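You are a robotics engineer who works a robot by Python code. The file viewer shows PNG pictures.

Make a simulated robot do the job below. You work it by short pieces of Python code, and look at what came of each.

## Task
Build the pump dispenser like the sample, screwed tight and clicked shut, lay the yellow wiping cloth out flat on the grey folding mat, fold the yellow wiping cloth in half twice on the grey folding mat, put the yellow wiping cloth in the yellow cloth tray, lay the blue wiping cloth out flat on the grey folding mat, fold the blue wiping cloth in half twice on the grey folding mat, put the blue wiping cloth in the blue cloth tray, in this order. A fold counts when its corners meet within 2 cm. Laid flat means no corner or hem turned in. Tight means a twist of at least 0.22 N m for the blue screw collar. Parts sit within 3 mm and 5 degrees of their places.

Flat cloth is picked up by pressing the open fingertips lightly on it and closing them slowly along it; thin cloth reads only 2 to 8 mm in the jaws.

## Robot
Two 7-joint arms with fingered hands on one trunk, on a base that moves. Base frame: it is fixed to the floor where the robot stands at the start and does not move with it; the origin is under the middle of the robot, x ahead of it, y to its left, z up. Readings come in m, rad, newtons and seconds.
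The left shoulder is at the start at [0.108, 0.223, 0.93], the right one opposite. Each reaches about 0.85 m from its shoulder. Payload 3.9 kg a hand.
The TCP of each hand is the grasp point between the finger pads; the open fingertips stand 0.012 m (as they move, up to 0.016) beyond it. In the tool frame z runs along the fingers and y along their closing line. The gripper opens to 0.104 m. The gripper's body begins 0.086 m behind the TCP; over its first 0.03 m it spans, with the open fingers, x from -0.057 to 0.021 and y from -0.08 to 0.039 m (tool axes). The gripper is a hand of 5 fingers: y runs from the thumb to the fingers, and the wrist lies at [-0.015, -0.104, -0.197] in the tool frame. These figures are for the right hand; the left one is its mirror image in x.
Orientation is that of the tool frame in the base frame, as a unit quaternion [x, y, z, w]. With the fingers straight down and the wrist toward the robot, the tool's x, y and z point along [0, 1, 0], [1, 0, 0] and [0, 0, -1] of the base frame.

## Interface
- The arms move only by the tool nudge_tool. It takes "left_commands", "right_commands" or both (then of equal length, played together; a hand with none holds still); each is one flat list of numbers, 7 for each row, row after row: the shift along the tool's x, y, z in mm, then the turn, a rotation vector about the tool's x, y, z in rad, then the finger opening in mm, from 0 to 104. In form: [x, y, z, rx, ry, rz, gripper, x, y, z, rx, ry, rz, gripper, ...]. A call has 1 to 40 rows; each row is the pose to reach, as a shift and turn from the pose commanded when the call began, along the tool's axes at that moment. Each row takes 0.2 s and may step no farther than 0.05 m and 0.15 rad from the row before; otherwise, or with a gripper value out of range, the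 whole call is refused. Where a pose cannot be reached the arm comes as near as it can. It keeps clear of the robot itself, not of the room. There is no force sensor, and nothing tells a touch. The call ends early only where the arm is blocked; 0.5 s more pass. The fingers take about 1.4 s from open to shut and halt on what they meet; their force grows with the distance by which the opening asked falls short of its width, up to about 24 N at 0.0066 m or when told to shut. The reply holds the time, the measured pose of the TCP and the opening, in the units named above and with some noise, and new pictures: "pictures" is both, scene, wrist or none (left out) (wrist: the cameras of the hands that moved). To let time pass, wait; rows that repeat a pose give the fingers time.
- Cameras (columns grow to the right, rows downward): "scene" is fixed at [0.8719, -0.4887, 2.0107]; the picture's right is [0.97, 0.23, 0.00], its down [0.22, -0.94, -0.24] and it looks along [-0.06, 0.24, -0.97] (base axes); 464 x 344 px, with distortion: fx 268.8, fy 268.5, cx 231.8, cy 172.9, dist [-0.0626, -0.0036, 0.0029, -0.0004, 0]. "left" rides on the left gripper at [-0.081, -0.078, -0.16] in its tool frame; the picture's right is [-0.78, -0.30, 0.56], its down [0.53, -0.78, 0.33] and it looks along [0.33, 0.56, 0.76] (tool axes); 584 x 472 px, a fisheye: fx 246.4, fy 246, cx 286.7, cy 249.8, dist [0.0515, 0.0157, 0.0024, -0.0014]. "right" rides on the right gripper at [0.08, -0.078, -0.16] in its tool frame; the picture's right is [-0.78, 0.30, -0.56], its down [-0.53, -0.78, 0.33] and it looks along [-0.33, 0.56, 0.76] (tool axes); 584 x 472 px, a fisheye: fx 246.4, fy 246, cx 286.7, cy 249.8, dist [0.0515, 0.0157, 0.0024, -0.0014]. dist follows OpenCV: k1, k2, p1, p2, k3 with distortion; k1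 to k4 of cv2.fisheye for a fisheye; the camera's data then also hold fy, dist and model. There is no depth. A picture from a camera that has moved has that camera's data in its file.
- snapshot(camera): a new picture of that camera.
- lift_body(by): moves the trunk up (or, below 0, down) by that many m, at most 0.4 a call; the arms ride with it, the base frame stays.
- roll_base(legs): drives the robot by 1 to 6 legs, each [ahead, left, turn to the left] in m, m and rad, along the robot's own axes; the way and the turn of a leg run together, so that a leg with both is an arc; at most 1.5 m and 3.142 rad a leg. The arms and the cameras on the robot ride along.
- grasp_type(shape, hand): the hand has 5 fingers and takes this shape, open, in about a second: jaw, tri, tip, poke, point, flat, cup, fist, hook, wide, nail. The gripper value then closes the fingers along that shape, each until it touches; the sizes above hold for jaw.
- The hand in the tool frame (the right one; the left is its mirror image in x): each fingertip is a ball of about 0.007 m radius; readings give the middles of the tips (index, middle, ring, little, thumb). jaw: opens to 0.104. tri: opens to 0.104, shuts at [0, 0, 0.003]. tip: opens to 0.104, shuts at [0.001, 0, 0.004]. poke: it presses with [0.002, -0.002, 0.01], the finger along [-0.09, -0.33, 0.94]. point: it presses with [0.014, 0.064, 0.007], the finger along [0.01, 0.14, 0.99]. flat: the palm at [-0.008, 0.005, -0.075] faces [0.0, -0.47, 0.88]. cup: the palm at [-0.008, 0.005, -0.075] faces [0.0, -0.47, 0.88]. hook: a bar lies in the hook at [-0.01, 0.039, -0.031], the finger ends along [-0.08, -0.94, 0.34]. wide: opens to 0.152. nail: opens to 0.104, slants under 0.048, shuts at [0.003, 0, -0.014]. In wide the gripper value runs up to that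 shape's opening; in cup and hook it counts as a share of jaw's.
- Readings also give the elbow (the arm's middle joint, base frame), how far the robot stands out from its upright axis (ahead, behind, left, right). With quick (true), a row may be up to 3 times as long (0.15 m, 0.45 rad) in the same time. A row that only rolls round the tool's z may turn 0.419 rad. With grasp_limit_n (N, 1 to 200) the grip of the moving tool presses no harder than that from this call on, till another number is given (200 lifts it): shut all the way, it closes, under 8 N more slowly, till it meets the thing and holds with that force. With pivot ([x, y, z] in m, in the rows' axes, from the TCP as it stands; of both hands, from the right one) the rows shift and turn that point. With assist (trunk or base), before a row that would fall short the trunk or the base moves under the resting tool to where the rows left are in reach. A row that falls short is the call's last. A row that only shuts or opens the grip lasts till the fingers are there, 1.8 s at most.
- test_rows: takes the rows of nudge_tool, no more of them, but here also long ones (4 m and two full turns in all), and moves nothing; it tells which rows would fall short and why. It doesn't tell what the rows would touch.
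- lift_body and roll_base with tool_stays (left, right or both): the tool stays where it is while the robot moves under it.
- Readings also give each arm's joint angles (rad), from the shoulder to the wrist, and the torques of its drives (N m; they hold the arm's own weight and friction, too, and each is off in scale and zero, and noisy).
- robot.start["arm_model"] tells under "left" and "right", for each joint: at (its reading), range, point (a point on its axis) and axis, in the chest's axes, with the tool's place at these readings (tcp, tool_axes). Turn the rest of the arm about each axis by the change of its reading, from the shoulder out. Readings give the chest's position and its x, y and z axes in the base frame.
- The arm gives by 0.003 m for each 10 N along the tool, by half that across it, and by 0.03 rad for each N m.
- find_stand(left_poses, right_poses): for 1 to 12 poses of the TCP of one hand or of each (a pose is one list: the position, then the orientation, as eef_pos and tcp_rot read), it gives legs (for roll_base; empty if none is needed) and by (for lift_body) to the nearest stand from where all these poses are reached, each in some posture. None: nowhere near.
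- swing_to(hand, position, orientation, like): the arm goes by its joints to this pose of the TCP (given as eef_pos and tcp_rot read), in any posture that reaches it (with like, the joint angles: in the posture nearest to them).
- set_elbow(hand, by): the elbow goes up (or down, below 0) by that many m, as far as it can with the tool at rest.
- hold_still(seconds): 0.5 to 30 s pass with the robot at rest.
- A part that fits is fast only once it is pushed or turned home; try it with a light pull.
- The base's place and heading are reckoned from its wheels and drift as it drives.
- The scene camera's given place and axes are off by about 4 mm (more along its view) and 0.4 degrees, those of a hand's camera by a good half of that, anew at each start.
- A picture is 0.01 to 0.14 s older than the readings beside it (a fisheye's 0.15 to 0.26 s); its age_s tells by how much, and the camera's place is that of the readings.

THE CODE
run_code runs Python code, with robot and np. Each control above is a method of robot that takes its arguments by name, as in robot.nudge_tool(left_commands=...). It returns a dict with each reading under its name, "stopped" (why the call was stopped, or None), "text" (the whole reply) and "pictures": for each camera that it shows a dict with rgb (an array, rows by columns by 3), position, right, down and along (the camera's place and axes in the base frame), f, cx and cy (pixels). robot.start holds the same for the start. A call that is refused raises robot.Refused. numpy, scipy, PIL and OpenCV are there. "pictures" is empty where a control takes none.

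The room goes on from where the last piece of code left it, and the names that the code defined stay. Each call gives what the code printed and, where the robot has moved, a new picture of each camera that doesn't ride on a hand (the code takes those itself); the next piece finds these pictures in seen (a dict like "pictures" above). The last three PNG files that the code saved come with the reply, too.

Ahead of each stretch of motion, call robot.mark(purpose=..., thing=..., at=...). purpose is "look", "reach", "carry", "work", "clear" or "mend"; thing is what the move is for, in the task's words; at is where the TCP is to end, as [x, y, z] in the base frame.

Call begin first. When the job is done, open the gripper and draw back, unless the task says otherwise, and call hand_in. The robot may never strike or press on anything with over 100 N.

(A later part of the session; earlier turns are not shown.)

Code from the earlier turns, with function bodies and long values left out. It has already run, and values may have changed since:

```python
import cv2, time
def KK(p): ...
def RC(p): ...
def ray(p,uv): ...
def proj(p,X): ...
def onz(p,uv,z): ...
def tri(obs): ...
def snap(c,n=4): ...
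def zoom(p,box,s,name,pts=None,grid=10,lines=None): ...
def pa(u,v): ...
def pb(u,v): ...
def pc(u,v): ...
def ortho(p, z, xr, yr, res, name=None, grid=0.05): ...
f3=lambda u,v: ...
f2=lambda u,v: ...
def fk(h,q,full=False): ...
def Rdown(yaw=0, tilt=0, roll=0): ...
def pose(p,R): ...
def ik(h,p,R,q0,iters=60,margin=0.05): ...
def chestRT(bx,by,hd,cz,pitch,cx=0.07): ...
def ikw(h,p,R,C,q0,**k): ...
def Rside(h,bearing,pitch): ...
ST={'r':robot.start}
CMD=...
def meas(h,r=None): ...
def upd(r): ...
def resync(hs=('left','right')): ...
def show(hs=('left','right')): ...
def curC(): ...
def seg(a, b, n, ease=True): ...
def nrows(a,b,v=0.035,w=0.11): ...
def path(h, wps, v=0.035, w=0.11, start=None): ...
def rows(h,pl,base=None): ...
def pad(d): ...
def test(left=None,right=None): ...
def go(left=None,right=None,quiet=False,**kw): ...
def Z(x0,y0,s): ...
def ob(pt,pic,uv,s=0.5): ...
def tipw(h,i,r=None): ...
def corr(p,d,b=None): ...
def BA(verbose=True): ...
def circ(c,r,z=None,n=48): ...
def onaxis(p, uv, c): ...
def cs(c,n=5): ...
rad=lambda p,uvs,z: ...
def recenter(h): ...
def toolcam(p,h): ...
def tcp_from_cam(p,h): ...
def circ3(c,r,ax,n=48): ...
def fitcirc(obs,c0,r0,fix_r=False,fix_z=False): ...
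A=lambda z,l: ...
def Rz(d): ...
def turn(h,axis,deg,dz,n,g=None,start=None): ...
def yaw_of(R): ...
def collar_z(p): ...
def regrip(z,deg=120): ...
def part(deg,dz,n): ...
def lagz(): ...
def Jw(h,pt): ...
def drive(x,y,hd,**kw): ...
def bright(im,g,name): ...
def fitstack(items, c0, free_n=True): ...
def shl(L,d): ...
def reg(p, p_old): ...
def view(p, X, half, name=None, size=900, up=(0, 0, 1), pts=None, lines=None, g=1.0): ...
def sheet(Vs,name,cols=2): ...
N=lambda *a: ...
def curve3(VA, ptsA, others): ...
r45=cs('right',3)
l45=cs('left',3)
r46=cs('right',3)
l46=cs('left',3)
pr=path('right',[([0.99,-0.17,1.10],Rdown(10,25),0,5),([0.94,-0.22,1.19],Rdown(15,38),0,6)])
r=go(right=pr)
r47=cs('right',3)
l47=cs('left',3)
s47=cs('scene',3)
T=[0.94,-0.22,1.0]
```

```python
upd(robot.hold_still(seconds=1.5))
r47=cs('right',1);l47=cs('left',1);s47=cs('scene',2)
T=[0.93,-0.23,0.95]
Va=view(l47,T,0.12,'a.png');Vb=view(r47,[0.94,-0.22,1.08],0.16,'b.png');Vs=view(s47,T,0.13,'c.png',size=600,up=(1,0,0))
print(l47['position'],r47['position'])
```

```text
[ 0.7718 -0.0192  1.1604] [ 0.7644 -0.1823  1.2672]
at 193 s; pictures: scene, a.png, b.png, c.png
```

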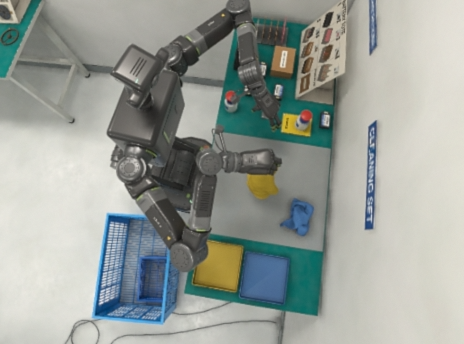

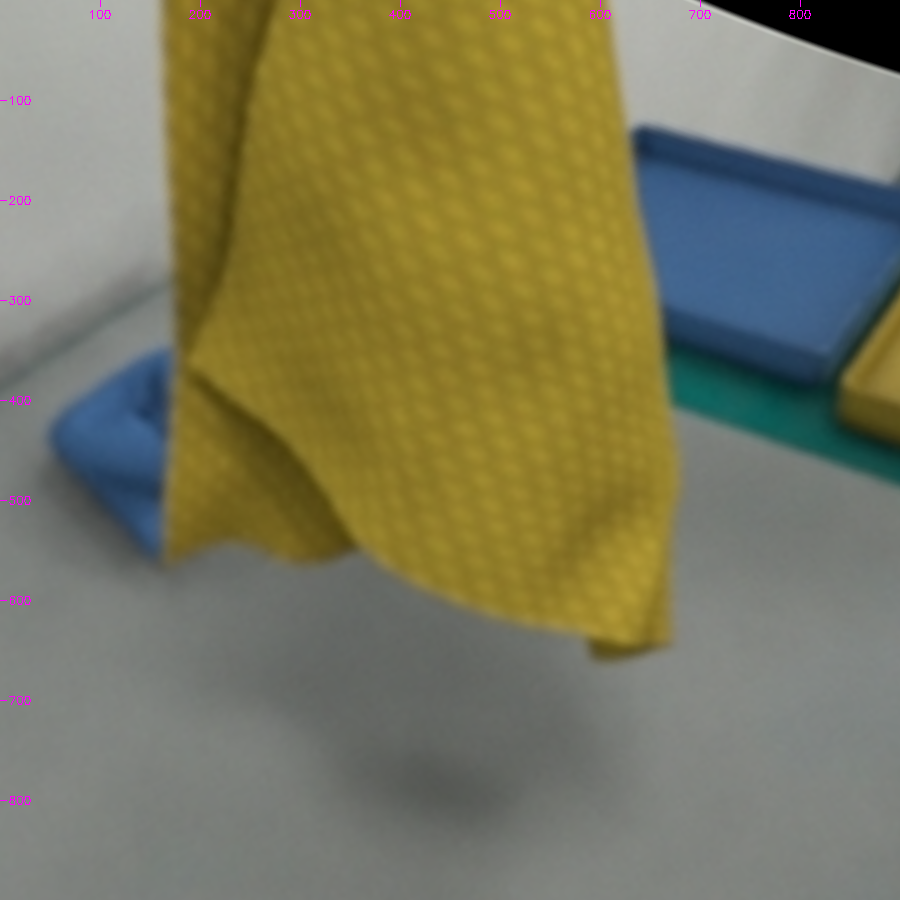

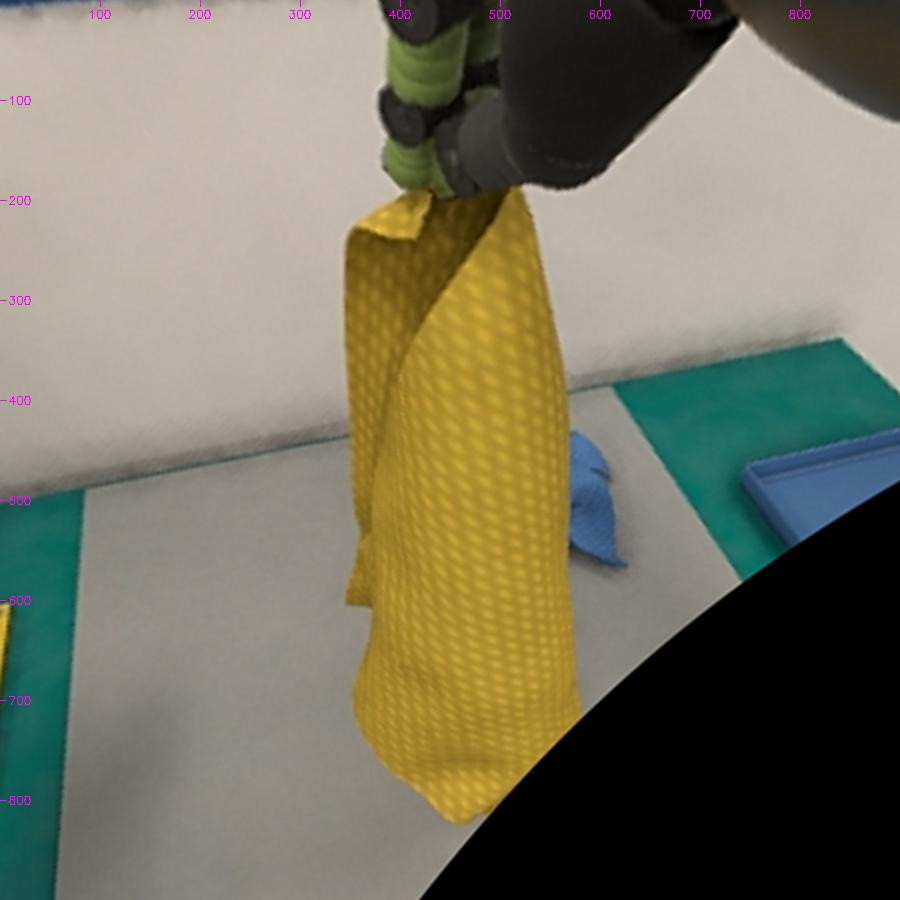

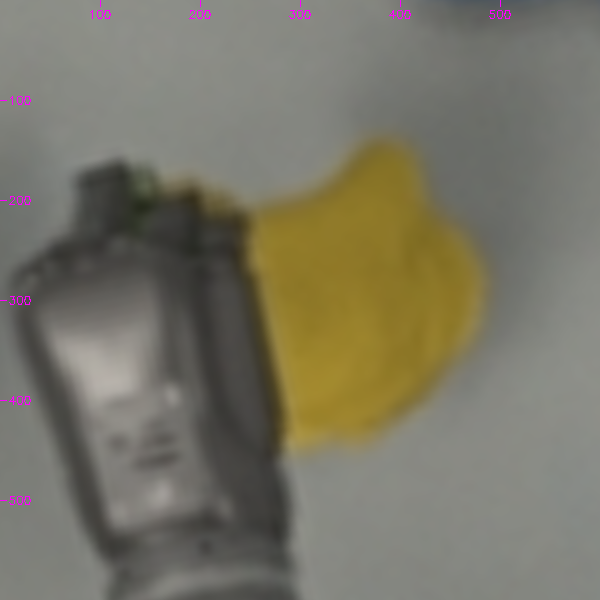

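```python
print('D',tri([(Va,N(165,565)),(Vb,N(347,603))]))
def epi(VA,uv,t0=0.1,t1=0.6): return VA['position']+np.linspace(t0,t1,60)[:,None]*ray(VA,uv)[0]
L=[epi(Va,uv) for uv in ((192,358),(165,565),(672,640),(592,655),(355,548),(235,240))]
Vb=view(r47,[0.94,-0.22,1.0],0.11,'b.png',lines=L)
Vs=view(s47,T,0.13,'c.png',size=600,up=(1,0,0),lines=L)
```

```text
D (array([ 0.9864, -0.173 ,  0.9201]), [array([-4.5, -2.9]), array([1.2, 2.4])])
at 193 s; pictures: b.png, c.png
```

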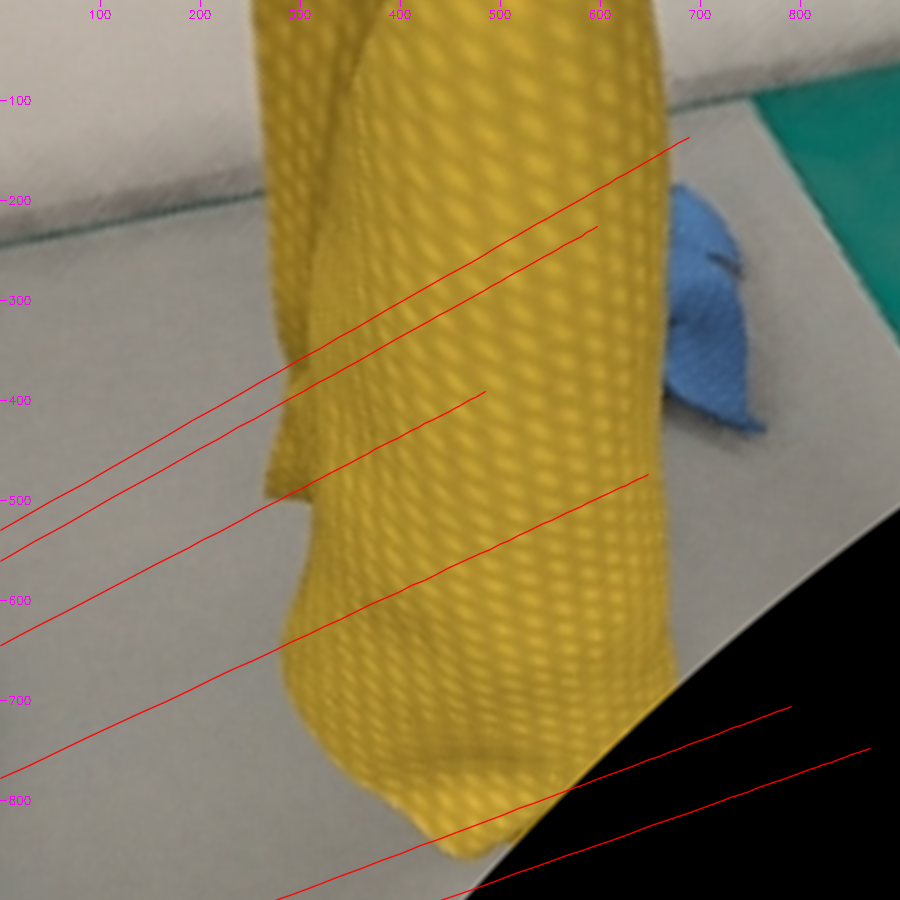

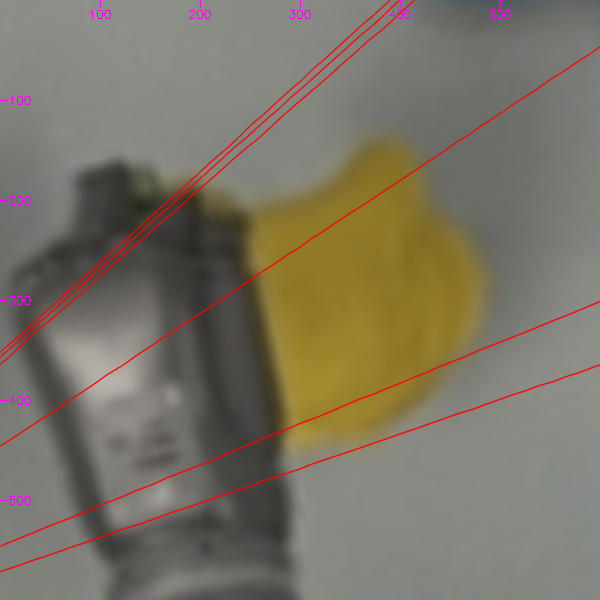

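```python
print(curve3(Vb,[(265,495),(290,497),(312,501)],[(Va,[(165,565),(230,542),(310,565),(355,548)])]))
print(curve3(Vb,[(265,495),(278,440),(292,370),(272,260),(258,50)],[(Va,[(165,565),(170,450),(176,330),(168,150),(162,0)])]))
pr=path('right',[([0.93,-0.24,1.265],Rdown(22,45),0,14)])
RLc=Rside('left',-72,10);Dg=np.array([0.97,-0.188,1.0])
pl=path('left',[(Dg-0.08*RLc[:,2],RLc,44,14)])
t=test(pl+path('left',[(Dg,None,None)],start=pl[-1]),pr)
q=ST['r']['left_joint angles']
for p,R,g in pl+path('left',[(Dg,None,None)],start=pl[-1]): q,e,el=ikw('left',p,R,curC(),q)
print(q,e,el,'wrist',Dg+RLc@[0.015,-0.104,-0.197])
```

```text
[[ 0.9867 -0.1717  0.9223  0.0033]
 [ 0.9908 -0.179   0.9122  0.0002]
 [ 0.9876 -0.1856  0.9126  0.0001]]
[[ 0.9808 -0.172   0.9315  0.0002]
 [ 0.9811 -0.1788  0.9581  0.0002]
 [ 0.9804 -0.1859  0.9899  0.0003]
 [ 0.9718 -0.1853  1.0422  0.0003]
 [ 0.9947 -0.19    1.0822  0.0251]]
every row is in reach
left fingertips at the last pose, as now bent (base frame): [[1.027, -0.174, 1.007], [1.027, -0.172, 0.99], [0.945, -0.133, 0.985], [0.942, -0.127, 0.975], [0.914, -0.208, 0.999]]
right fingertips at the last pose, as now bent (base frame): [[0.927, -0.231, 1.261], [0.936, -0.247, 1.261], [0.893, -0.281, 1.307], [0.894, -0.294, 1.311], [0.93, -0.24, 1.259]]
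[ 0.8599  0.4917 -1.0873  2.0195 -0.0601 -0.7962  2.434 ] 5.0966724306030925e-06 [0.7076 0.2405 0.9384] wrist [ 0.8103 -0.0331  1.0194]
at 196 s; pictures: scene
```

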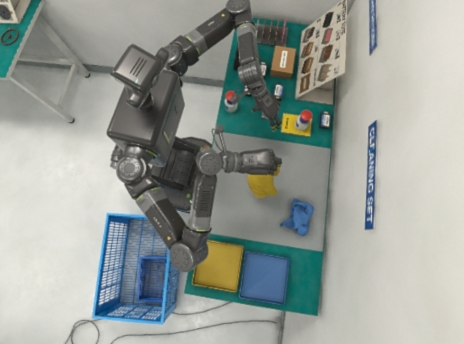

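```python
robot.mark(purpose='reach',thing='second corner of the yellow wiping cloth',at=[0.98,-0.185,1.03])
p_old=meas('right')[0]
r=upd(robot.lift_body(by=0.10));resync();show();print(r['chest axes'])
Dp=np.array([0.986,-0.173,0.920])+meas('right')[0]-p_old;print(Dp)
RLc=Rside('left',-82,15);Dg=Dp+[0,-0.014,0.016]
pl=path('left',[(Dg-0.075*RLc[:,2],RLc,44,16)])
t=test(pl+path('left',[(Dg,None,None)],start=pl[-1]))
q=ST['r']['left_joint angles']
for p,R,g in pl+path('left',[(Dg,None,None)],start=pl[-1]): q,e,el=ikw('left',p,R,curC(),q)
print(q,e,el,'wrist',Dg+RLc@[0.015,-0.104,-0.197])
```

```text
left [0.8801 0.0108 1.1004] err mm [0. 0. 0.] rot [0. 0. 0.] w 0.0957 q [ 1.29  0.86 -1.03  2.17  1.17 -1.44  0.7 ] tau [12.55, 1.44, 6.63, 0.27, -0.37, 0.62, 0.1] elb [0.6925, 0.3425, 1.191]
right [ 0.9409 -0.2189  1.2889] err mm [0. 0. 0.] rot [0. 0. 0.] w 0.0001 q [ 1.58  0.77 -1.05  2.22 -2.43  1.4  -2.05] tau [13.71, 0.33, 7.05, -1.4, -0.84, -0.45, 0.03] elb [0.7137, -0.5587, 1.254]
t 197.9 base [0.4604, -0.1194, -0.011] chest [0.4315, -0.1192, 1.2429]
[[0.9999, -0.0075, -0.0066], [0.0075, 1.0, -0.0001], [0.0066, 0.0001, 1.0]]
[ 0.9861 -0.1719  1.021 ]
every row is in reach
left fingertips at the last pose, as now bent (base frame): [[1.044, -0.183, 1.045], [1.044, -0.179, 1.028], [0.97, -0.127, 1.028], [0.968, -0.12, 1.019], [0.927, -0.196, 1.037]]
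[ 0.5694  0.3389 -0.7497  1.7503  0.5307 -0.559   1.5267] 5.901698194786637e-06 [0.6518 0.1985 0.9857] wrist [ 0.8561 -0.0081  1.0735]
at 198 s; pictures: scene
```

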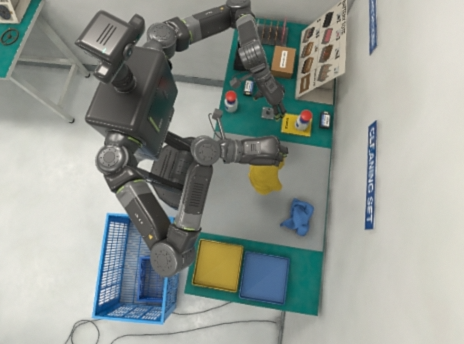

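```python
r=go(pl)
r48=cs('right',1);l48=cs('left',1);l48b=cs('left',1)
Va=view(l48,Dp,0.09,'a.png',pts=[Dp]);Vb=view(r48,Dp,0.09,'b.png',pts=[Dp])
view(l48b,[0.95,-0.22,1.1],0.22,'c.png')
```

```text
left [ 0.9759 -0.1152  1.0576] err mm [-0.1 -1.   1.2] rot [-0.    -0.004 -0.003] w 0.0449 q [ 0.56  0.56 -0.71  1.88  0.72 -0.54  1.5 ] tau [12.42, 2.19, 5.58, 5.34, -0.15, 1.2, 0.08] elb [0.6358, 0.2656, 1.0135]
t 204.6 base [0.4604, -0.1194, -0.011] chest [0.4313, -0.1195, 1.2432]
at 205 s; pictures: scene, a.png, b.png, c.png
```

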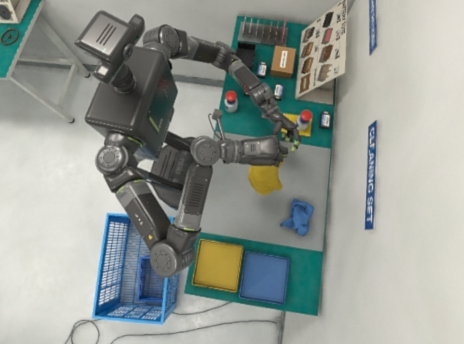

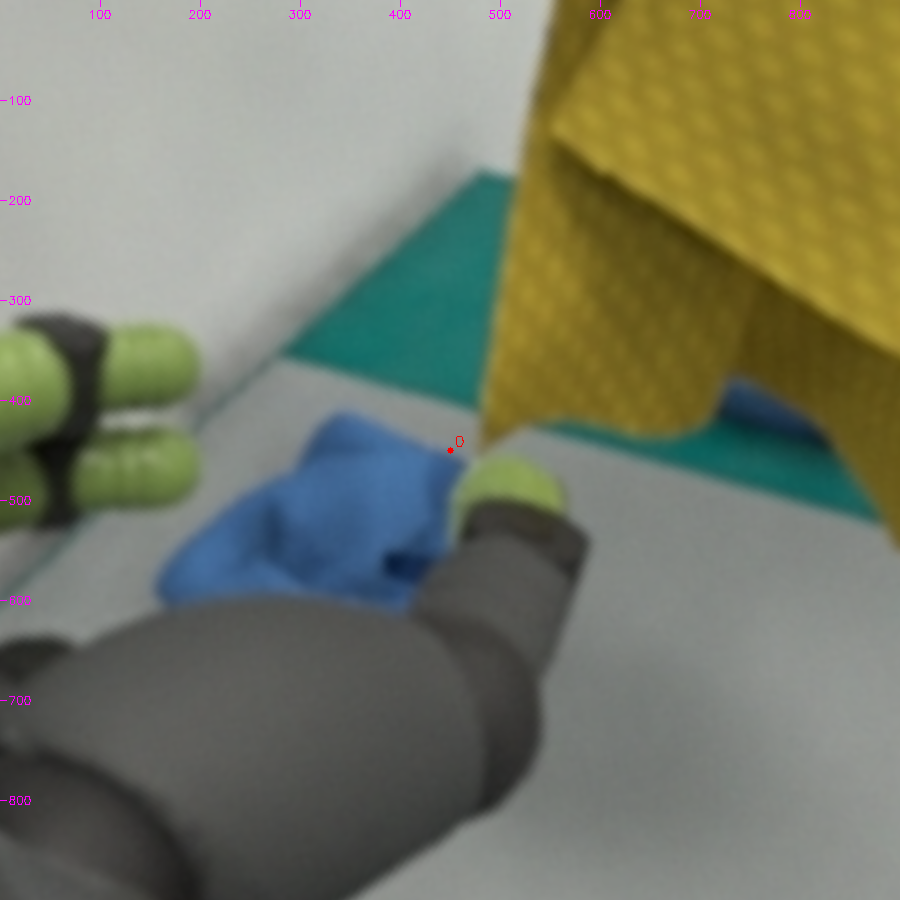

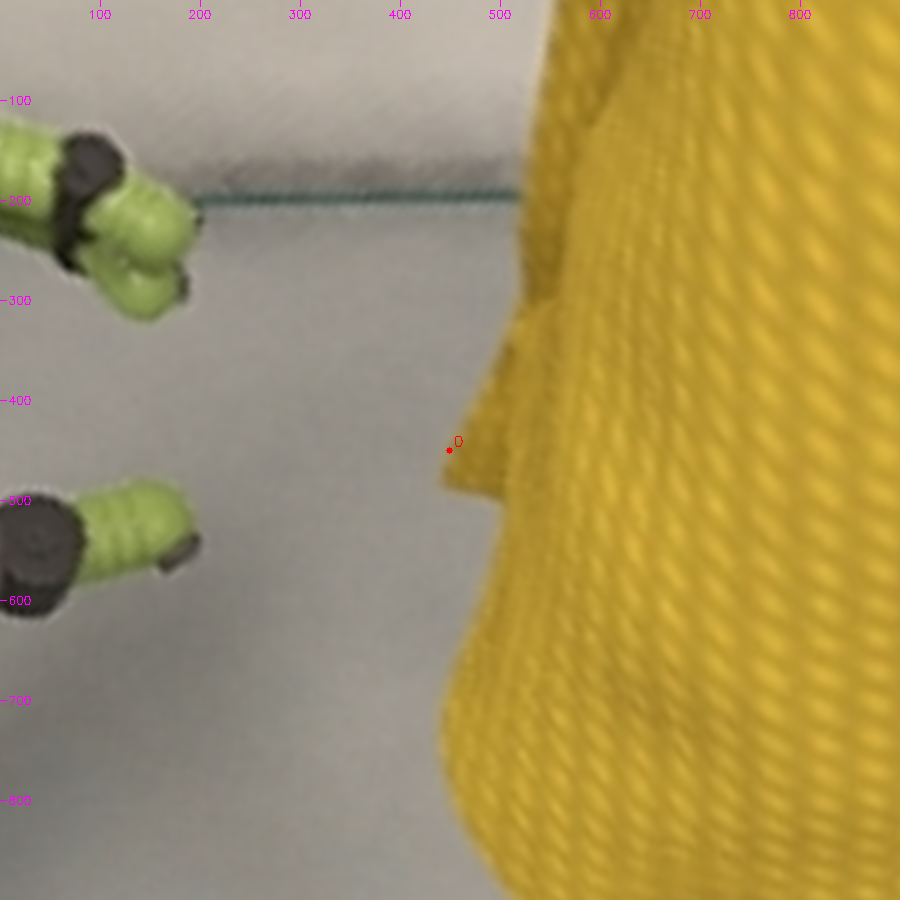

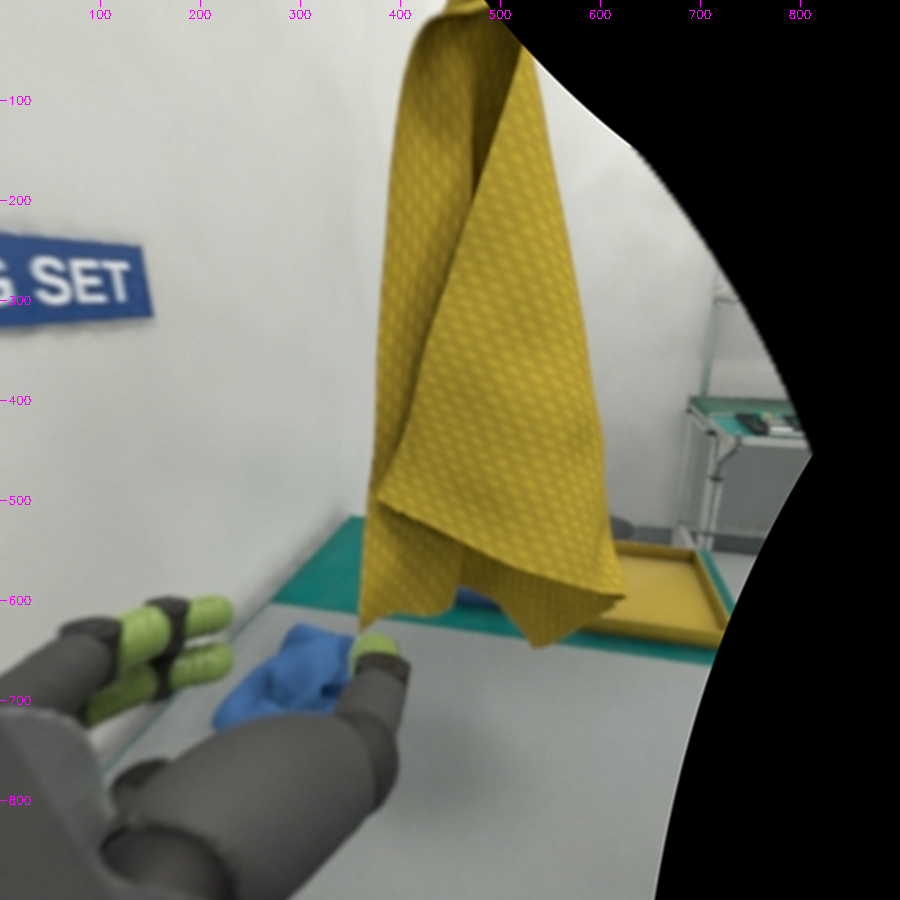

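```python
Dc,e=tri([(Va,N(482,452)),(Vb,N(440,485))]);print(Dc,e)
print(curve3(Vb,[(470,492),(502,499)],[(Va,[(482,452),(530,425),(600,428),(680,438),(725,410)])]))
print(curve3(Vb,[(470,415),(500,355),(522,300)],[(Va,[(482,452),(492,320),(510,200),(545,20)])]))
print('B',tri([(Va,N(552,135)),(Vb,N(560,270))]))
print([tipw('left',i) for i in (0,1,4)],tri([(Va,N(160,365)),(Vb,N(153,225))]),tri([(Va,N(510,505)),(Vb,N(152,522))]))
```

```text
[ 0.9771 -0.1704  1.024 ] [array([3.9, 3.6]), array([ 0.2, -5.2])]
[[ 0.9714 -0.1765  1.0293  0.0002]
 [ 0.9726 -0.1827  1.0252  0.0002]]
[[ 0.9799 -0.176   1.0431  0.0002]
 [ 0.9805 -0.1813  1.0623  0.0001]
 [ 0.9796 -0.1848  1.0802  0.0001]]
B (array([ 0.9791, -0.1914,  1.0844]), [array([-13.3, -13.1]), array([ 0.8, 19.4])])
[array([ 1.0057, -0.1175,  1.0653]), array([ 1.0048, -0.1132,  1.0477]), array([ 0.9469, -0.1225,  1.0566])] (array([ 1.0044, -0.1153,  1.0666]), [array([2.5, 2.1]), array([-0.4, -2.6])]) (array([ 0.946 , -0.1218,  1.0576]), [array([5.4, 4.9]), array([ 0.4, -5.9])])
at 205 s; pictures: none, as the robot has not moved
```

```python
G=np.array([0.9765,-0.186,1.0405])
r=go(left=path('left',[(G-0.025*RLc[:,2]+[0,0,-0.002],None,32,3),(G,None,30,3)]))
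l49=cs('left',1)
r=go(left=path('left',[(None,None,0,1),(None,None,0,4)]),grasp_limit_n=200);print(r['left_fingertips'])
l50=cs('left',1);r50=cs('right',1)
sheet([view(p,G,0.05,size=600,g=1.2) for p in (l49,l50,r50)],'a.png',3)
```

```text
left [ 0.9746 -0.1865  1.0412] err mm [-1.9 -0.5  0.7] rot [ 0.002 -0.002 -0.003] w 0.0286 q [ 0.53  0.34 -0.72  1.81  0.51 -0.6   1.52] tau [11.83, 0.6, 4.62, 6.41, -0.07, 1.36, 0.04] elb [0.6411, 0.1958, 0.9787]
t 207.1 base [0.4604, -0.1194, -0.011] chest [0.4314, -0.1196, 1.2435]
left [ 0.9747 -0.187   1.0411] err mm [-1.8 -1.   0.6] rot [-0.    -0.004 -0.003] w 0.0002 q [ 0.53  0.34 -0.72  1.81  0.51 -0.59  1.52] tau [11.82, 0.69, 4.48, 5.86, -0.22, 1.26, 0.1] elb [0.6411, 0.1958, 0.9787]
t 209.5 base [0.4604, -0.1194, -0.011] chest [0.4314, -0.1196, 1.2435]
[[-0.0093, 0.0052, 0.0048], [0.0093, -0.0024, 0.0014], [0.0254, -0.0071, -0.0606], [0.0355, -0.0062, -0.0663], [-0.0006, -0.0035, 0.0034]]
at 210 s; pictures: scene, a.png
```

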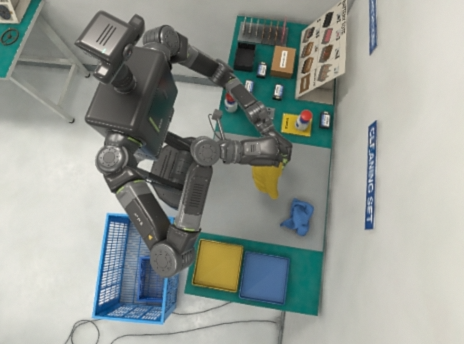

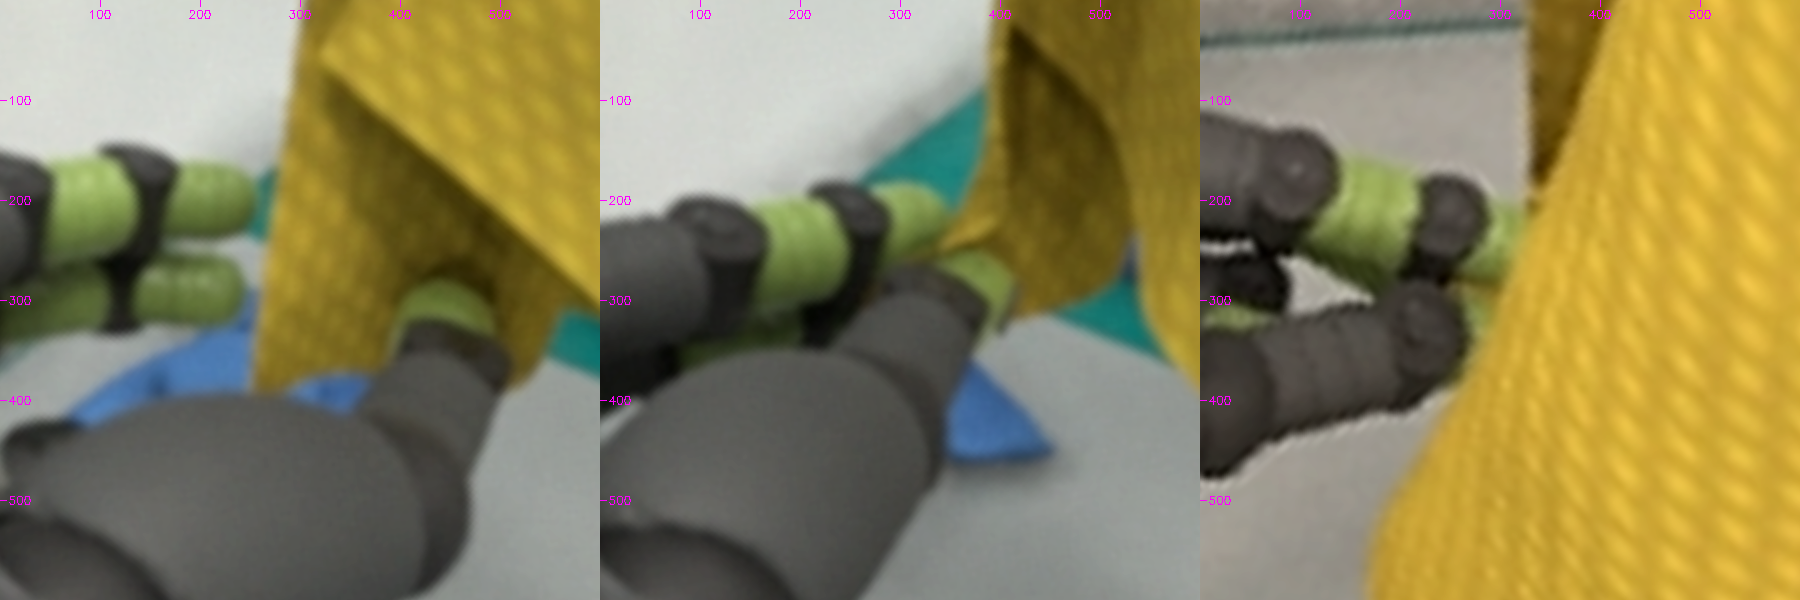

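```python
robot.mark(purpose='work',thing='yellow wiping cloth, spread between the hands',at=[0.95,-0.09,1.16])
pl=path('left',[([0.96,-0.115,1.08],Rdown(6,10,-45),0,7),([0.95,-0.095,1.16],Rdown(0,20,-12),0,7)])
pr=path('right',[([0.945,-0.29,1.245],Rdown(8,30,28),0,7),([0.95,-0.337,1.16],Rdown(0,20,52),0,7)])
print([round(np.linalg.norm(a[0]-b[0]),3) for a,b in zip(pl,pr)])
t=test(pl,pr)
if 'every row' in t: r=go(pl,pr)
time.sleep(1.0)
l51=cs('left',1);r51=cs('right',1)
T=[0.95,-0.215,1.04]
sheet([view(p,T,0.22,size=800,g=1.1) for p in (l51,r51)],'a.png')
sheet([view(l51,meas('left')[0],0.06,size=700,g=1.2),view(r51,meas('right')[0],0.06,size=700,g=1.2)],'b.png')
```

```text
[np.float64(0.247), np.float64(0.24), np.float64(0.234), np.float64(0.232), np.float64(0.233), np.float64(0.237), np.float64(0.241), np.float64(0.235), np.float64(0.229), np.float64(0.225), np.float64(0.225), np.float64(0.229), np.float64(0.236), np.float64(0.242)]
every row is in reach
left fingertips at the last pose, as now bent (base frame): [[0.954, -0.106, 1.16], [0.948, -0.086, 1.156], [0.923, -0.057, 1.214], [0.921, -0.044, 1.216], [0.947, -0.096, 1.156]]
right fingertips at the last pose, as now bent (base frame): [[0.945, -0.33, 1.164], [0.951, -0.34, 1.151], [0.937, -0.405, 1.178], [0.939, -0.416, 1.172], [0.946, -0.335, 1.157]]
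STOPPED: stopped in row 6 (left hand): the arm was blocked; the commanded pose is now the measured one
clock: 212.2
left_eef_pos: [0.9644, -0.1387, 1.0682]
left_tcp_rot: [0.603, 0.646, -0.268, 0.384]
left_width: 0.0002
left_shape: tri
left_fingertips: [[-0.0106, 0.0053, 0.0055], [0.0094, -0.0021, 0.0033], [0.0239, -0.004, -0.0663], [0.0368, -0.0061, -0.0705], [0.0, -0.0008, 0.0025]]
left_joint angles: [0.675, 0.469, -0.745, 1.998, 0.492, -0.956, 1.464]
left_joint torques: [13.21, 1.06, 5.38, 4.93, -0.49, 1.23, 0.07]
left_elbow: [0.6693, 0.2394, 1.0189]
right_eef_pos: [0.9435, -0.2672, 1.2592]
right_tcp_rot: [0.575, 0.753, 0.314, 0.061]
right_width: 0.0001
right_shape: tri
right_fingertips: [[0.0095, -0.0018, 0.0034], [-0.0089, 0.0001, 0.0043], [-0.0253, -0.0049, -0.0659], [-0.037, -0.0053, -0.0711], [0.0, -0.0037, 0.0022]]
right_joint angles: [1.389, 1.026, -0.925, 2.192, -2.185, 1.042, -2.084]
right_joint torques: [11.69, 2.47, 6.85, -0.83, -0.55, -0.87, -0.01]
right_elbow: [0.6483, -0.6177, 1.2221]
left joints allow a turn about the tool's z of: [5.934, -2.094]
right joints allow a turn about the tool's z of: [5.585, -0.524]
trunk travel left (down, up): [-0.357, 0.034]
robot x, y, heading: [0.4604, -0.1195, -0.011]
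stands out: [0.542, 0.328, 0.435, 0.571]
chest position: [0.4316, -0.1192, 1.2435]
chest axes: [[0.9999, -0.0077, -0.0065], [0.0077, 1.0, 0.0002], [0.0065, -0.0002, 1.0]]
stopped in row 6 (left hand): the arm was blocked; the commanded pose is now the measured one
left [ 0.9644 -0.1387  1.0682] err mm [0. 0. 0.] rot [0. 0. 0.] w 0.0002 q [ 0.68  0.47 -0.74  2.    0.49 -0.96  1.46] tau [13.21, 1.06, 5.38, 4.93, -0.49, 1.23, 0.07] elb [0.6693, 0.2394, 1.0189]
right [ 0.9435 -0.2672  1.2592] err mm [0. 0. 0.] rot [0. 0. 0.] w 0.0001 q [ 1.39  1.03 -0.92  2.19 -2.18  1.04 -2.08] tau [11.69, 2.47, 6.85, -0.83, -0.55, -0.87, -0.01] elb [0.6483, -0.6177, 1.2221]
t 212.2 base [0.4604, -0.1195, -0.011] chest [0.4316, -0.1192, 1.2435]
at 214 s; pictures: scene, a.png, b.png
```

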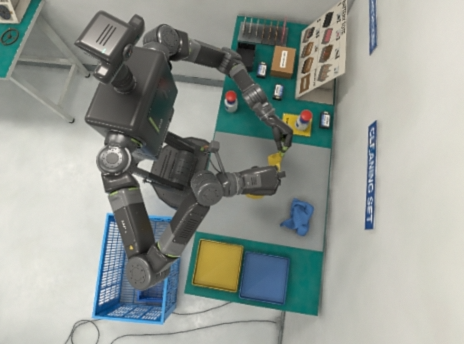

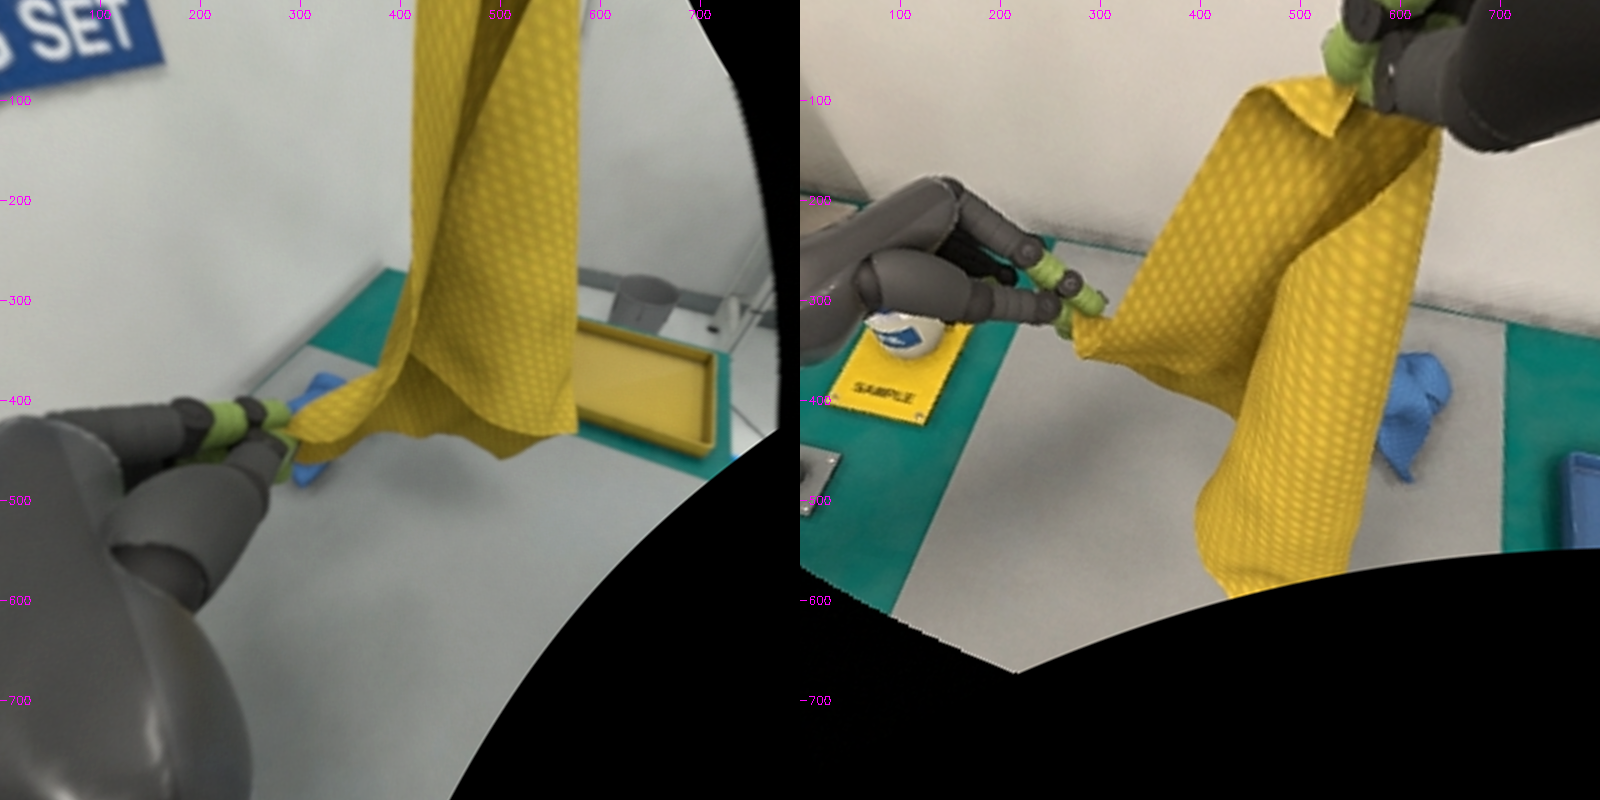

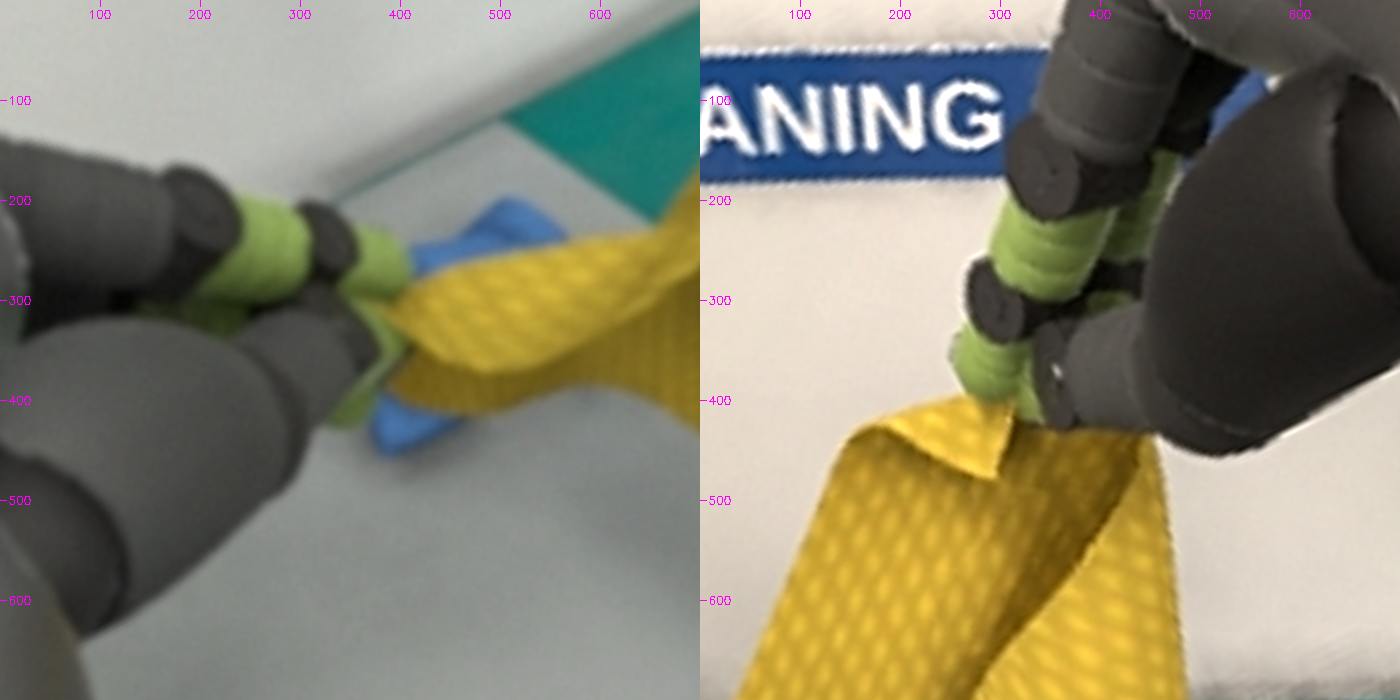

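```python
CMD['left'][2]=0;CMD['right'][2]=0
pl=path('left',[([0.958,-0.125,1.11],Rdown(4,14,-35),0,6)])
pr=path('right',[([0.947,-0.292,1.225],Rdown(6,27,34),0,6)])
print([round(float(np.linalg.norm(a[0]-b[0])),3) for a,b in zip(pl,pr)])
r=go(pl,pr);print(r['left_fingertips'],r['right_fingertips'])
l52=cs('left',1);r52=cs('right',1)
sheet([view(p,T,0.22,size=800,g=1.1) for p in (l52,r52)],'a.png')
sheet([view(l52,meas('left')[0],0.05,size=600,g=1.2),view(r52,meas('left')[0],0.05,size=600,g=1.2),view(r52,meas('right')[0],0.05,size=600,g=1.2)],'b.png',3)
```

```text
[0.226, 0.22, 0.213, 0.208, 0.205, 0.203]
left [ 0.9573 -0.1257  1.1092] err mm [-0.7 -0.7 -0.8] rot [ 0.    -0.002 -0.001] w 0.0002 q [ 0.92  0.45 -0.84  2.07  0.47 -1.34  1.35] tau [13.42, 0.82, 5.8, 3.6, -0.64, 0.95, 0.05] elb [0.7197, 0.2279, 1.0722]
right [ 0.9444 -0.2899  1.2246] err mm [-2.6  2.1 -0.4] rot [ 0.    -0.007 -0.002] w 0.0001 q [ 1.23  1.16 -0.89  2.12 -1.96  0.76 -2.14] tau [10.9, 3.12, 7.94, 0.12, -0.35, -0.95, 0.12] elb [0.6045, -0.6398, 1.2053]
t 218.3 base [0.4604, -0.1194, -0.011] chest [0.4313, -0.1201, 1.2435]
[[-0.0113, 0.0056, 0.0053], [0.0087, -0.0041, 0.0006], [0.0239, -0.004, -0.0663], [0.0368, -0.0061, -0.0705], [-0.0018, 0.0026, 0.0013]] [[0.0095, -0.0018, 0.0034], [-0.0089, 0.0001, 0.0043], [-0.0253, -0.0049, -0.0659], [-0.037, -0.0053, -0.0711], [0.0, -0.0037, 0.0022]]
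at 219 s; pictures: scene, a.png, b.png
```

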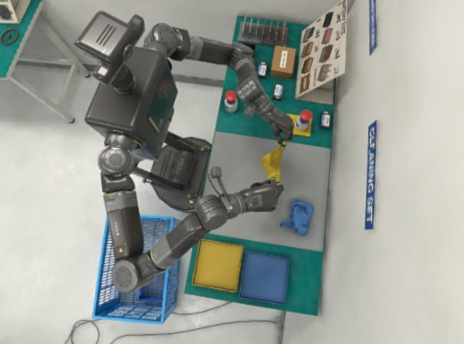

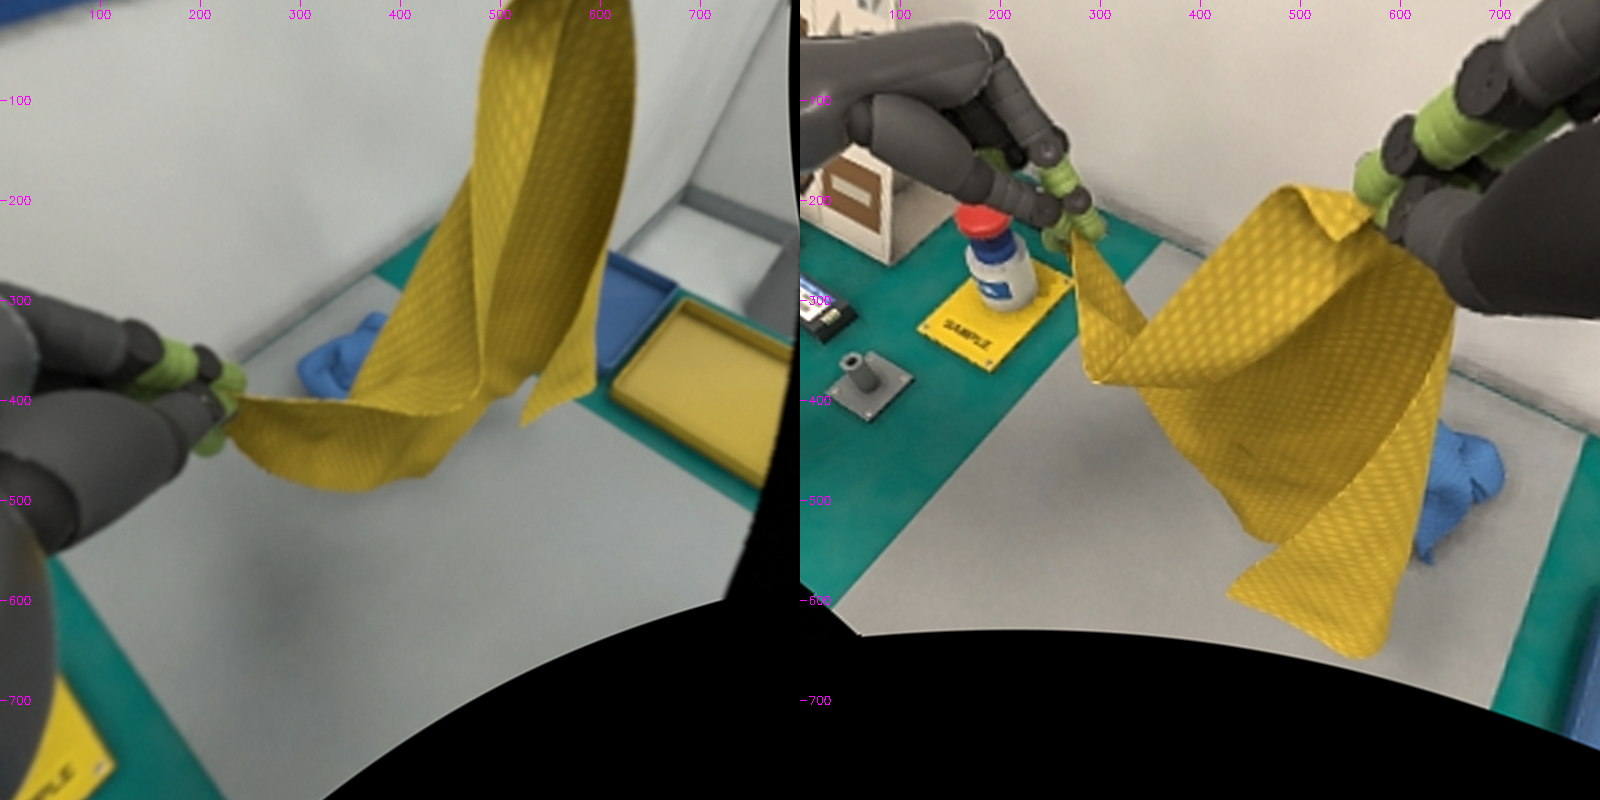

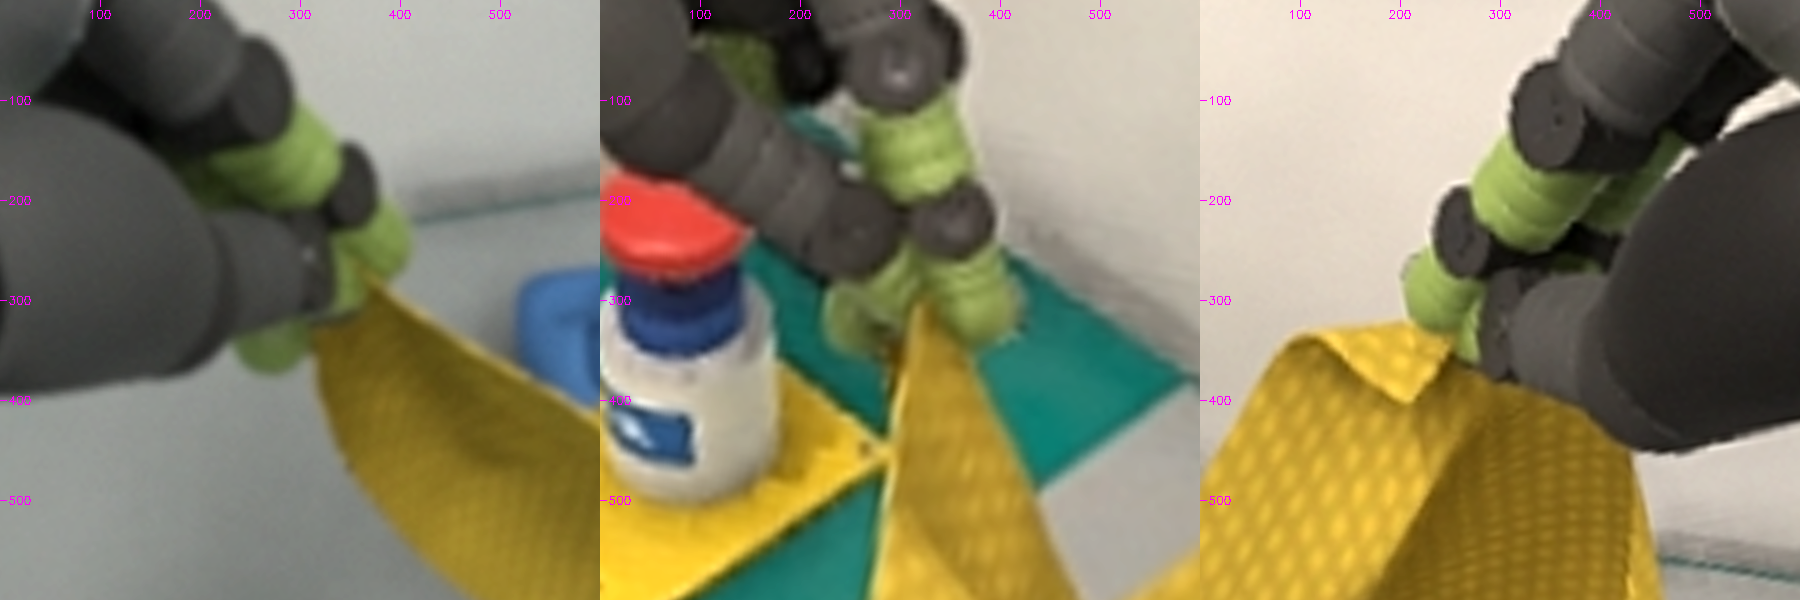

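```python
pl=path('left',[([0.95,-0.098,1.165],Rdown(0,22,-14),0,7)])
pr=path('right',[([0.95,-0.335,1.165],Rdown(0,20,50),0,7)])
r=go(pl,pr,grasp_limit_n=10);print(r['left_fingertips'],r['right_fingertips'])
time.sleep(1.0)
l53=cs('left',1);r53=cs('right',1)
sheet([view(p,T,0.22,size=800,g=1.1) for p in (l53,r53)],'a.png')
sheet([view(l53,meas('left')[0],0.05,size=600,g=1.2),view(r53,meas('left')[0],0.05,size=600,g=1.2),view(r53,meas('right')[0],0.05,size=600,g=1.2)],'b.png',3)
```

```text
left [ 0.9494 -0.0986  1.1651] err mm [-0.6 -0.6  0.1] rot [ 0.003 -0.008 -0.001] w 0.0002 q [ 1.18  0.42 -0.94  2.12  0.45 -1.67  1.22] tau [14.2, 0.12, 5.93, 1.69, -0.87, 0.75, 0.12] elb [0.7577, 0.2197, 1.1365]
right [ 0.9499 -0.3344  1.1663] err mm [-0.1  0.6  1.3] rot [-0.001 -0.006 -0.003] w 0.0001 q [ 1.    1.3  -0.92  2.01 -1.56  0.42 -2.41] tau [10.72, 5.86, 8.55, 0.91, 0.08, -1.06, 0.02] elb [0.5571, -0.6578, 1.199]
t 223.0 base [0.4604, -0.1194, -0.011] chest [0.4314, -0.1215, 1.2437]
[[-0.0119, 0.0071, 0.0045], [0.0088, -0.005, 0.0017], [0.0239, -0.004, -0.0663], [0.0368, -0.0061, -0.0705], [-0.0039, 0.0022, 0.0024]] [[0.0088, -0.0005, 0.0026], [-0.0076, 0.0, 0.0037], [-0.0253, -0.0049, -0.0659], [-0.037, -0.0053, -0.0711], [0.0003, -0.0068, 0.0028]]
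at 224 s; pictures: scene, a.png, b.png
```

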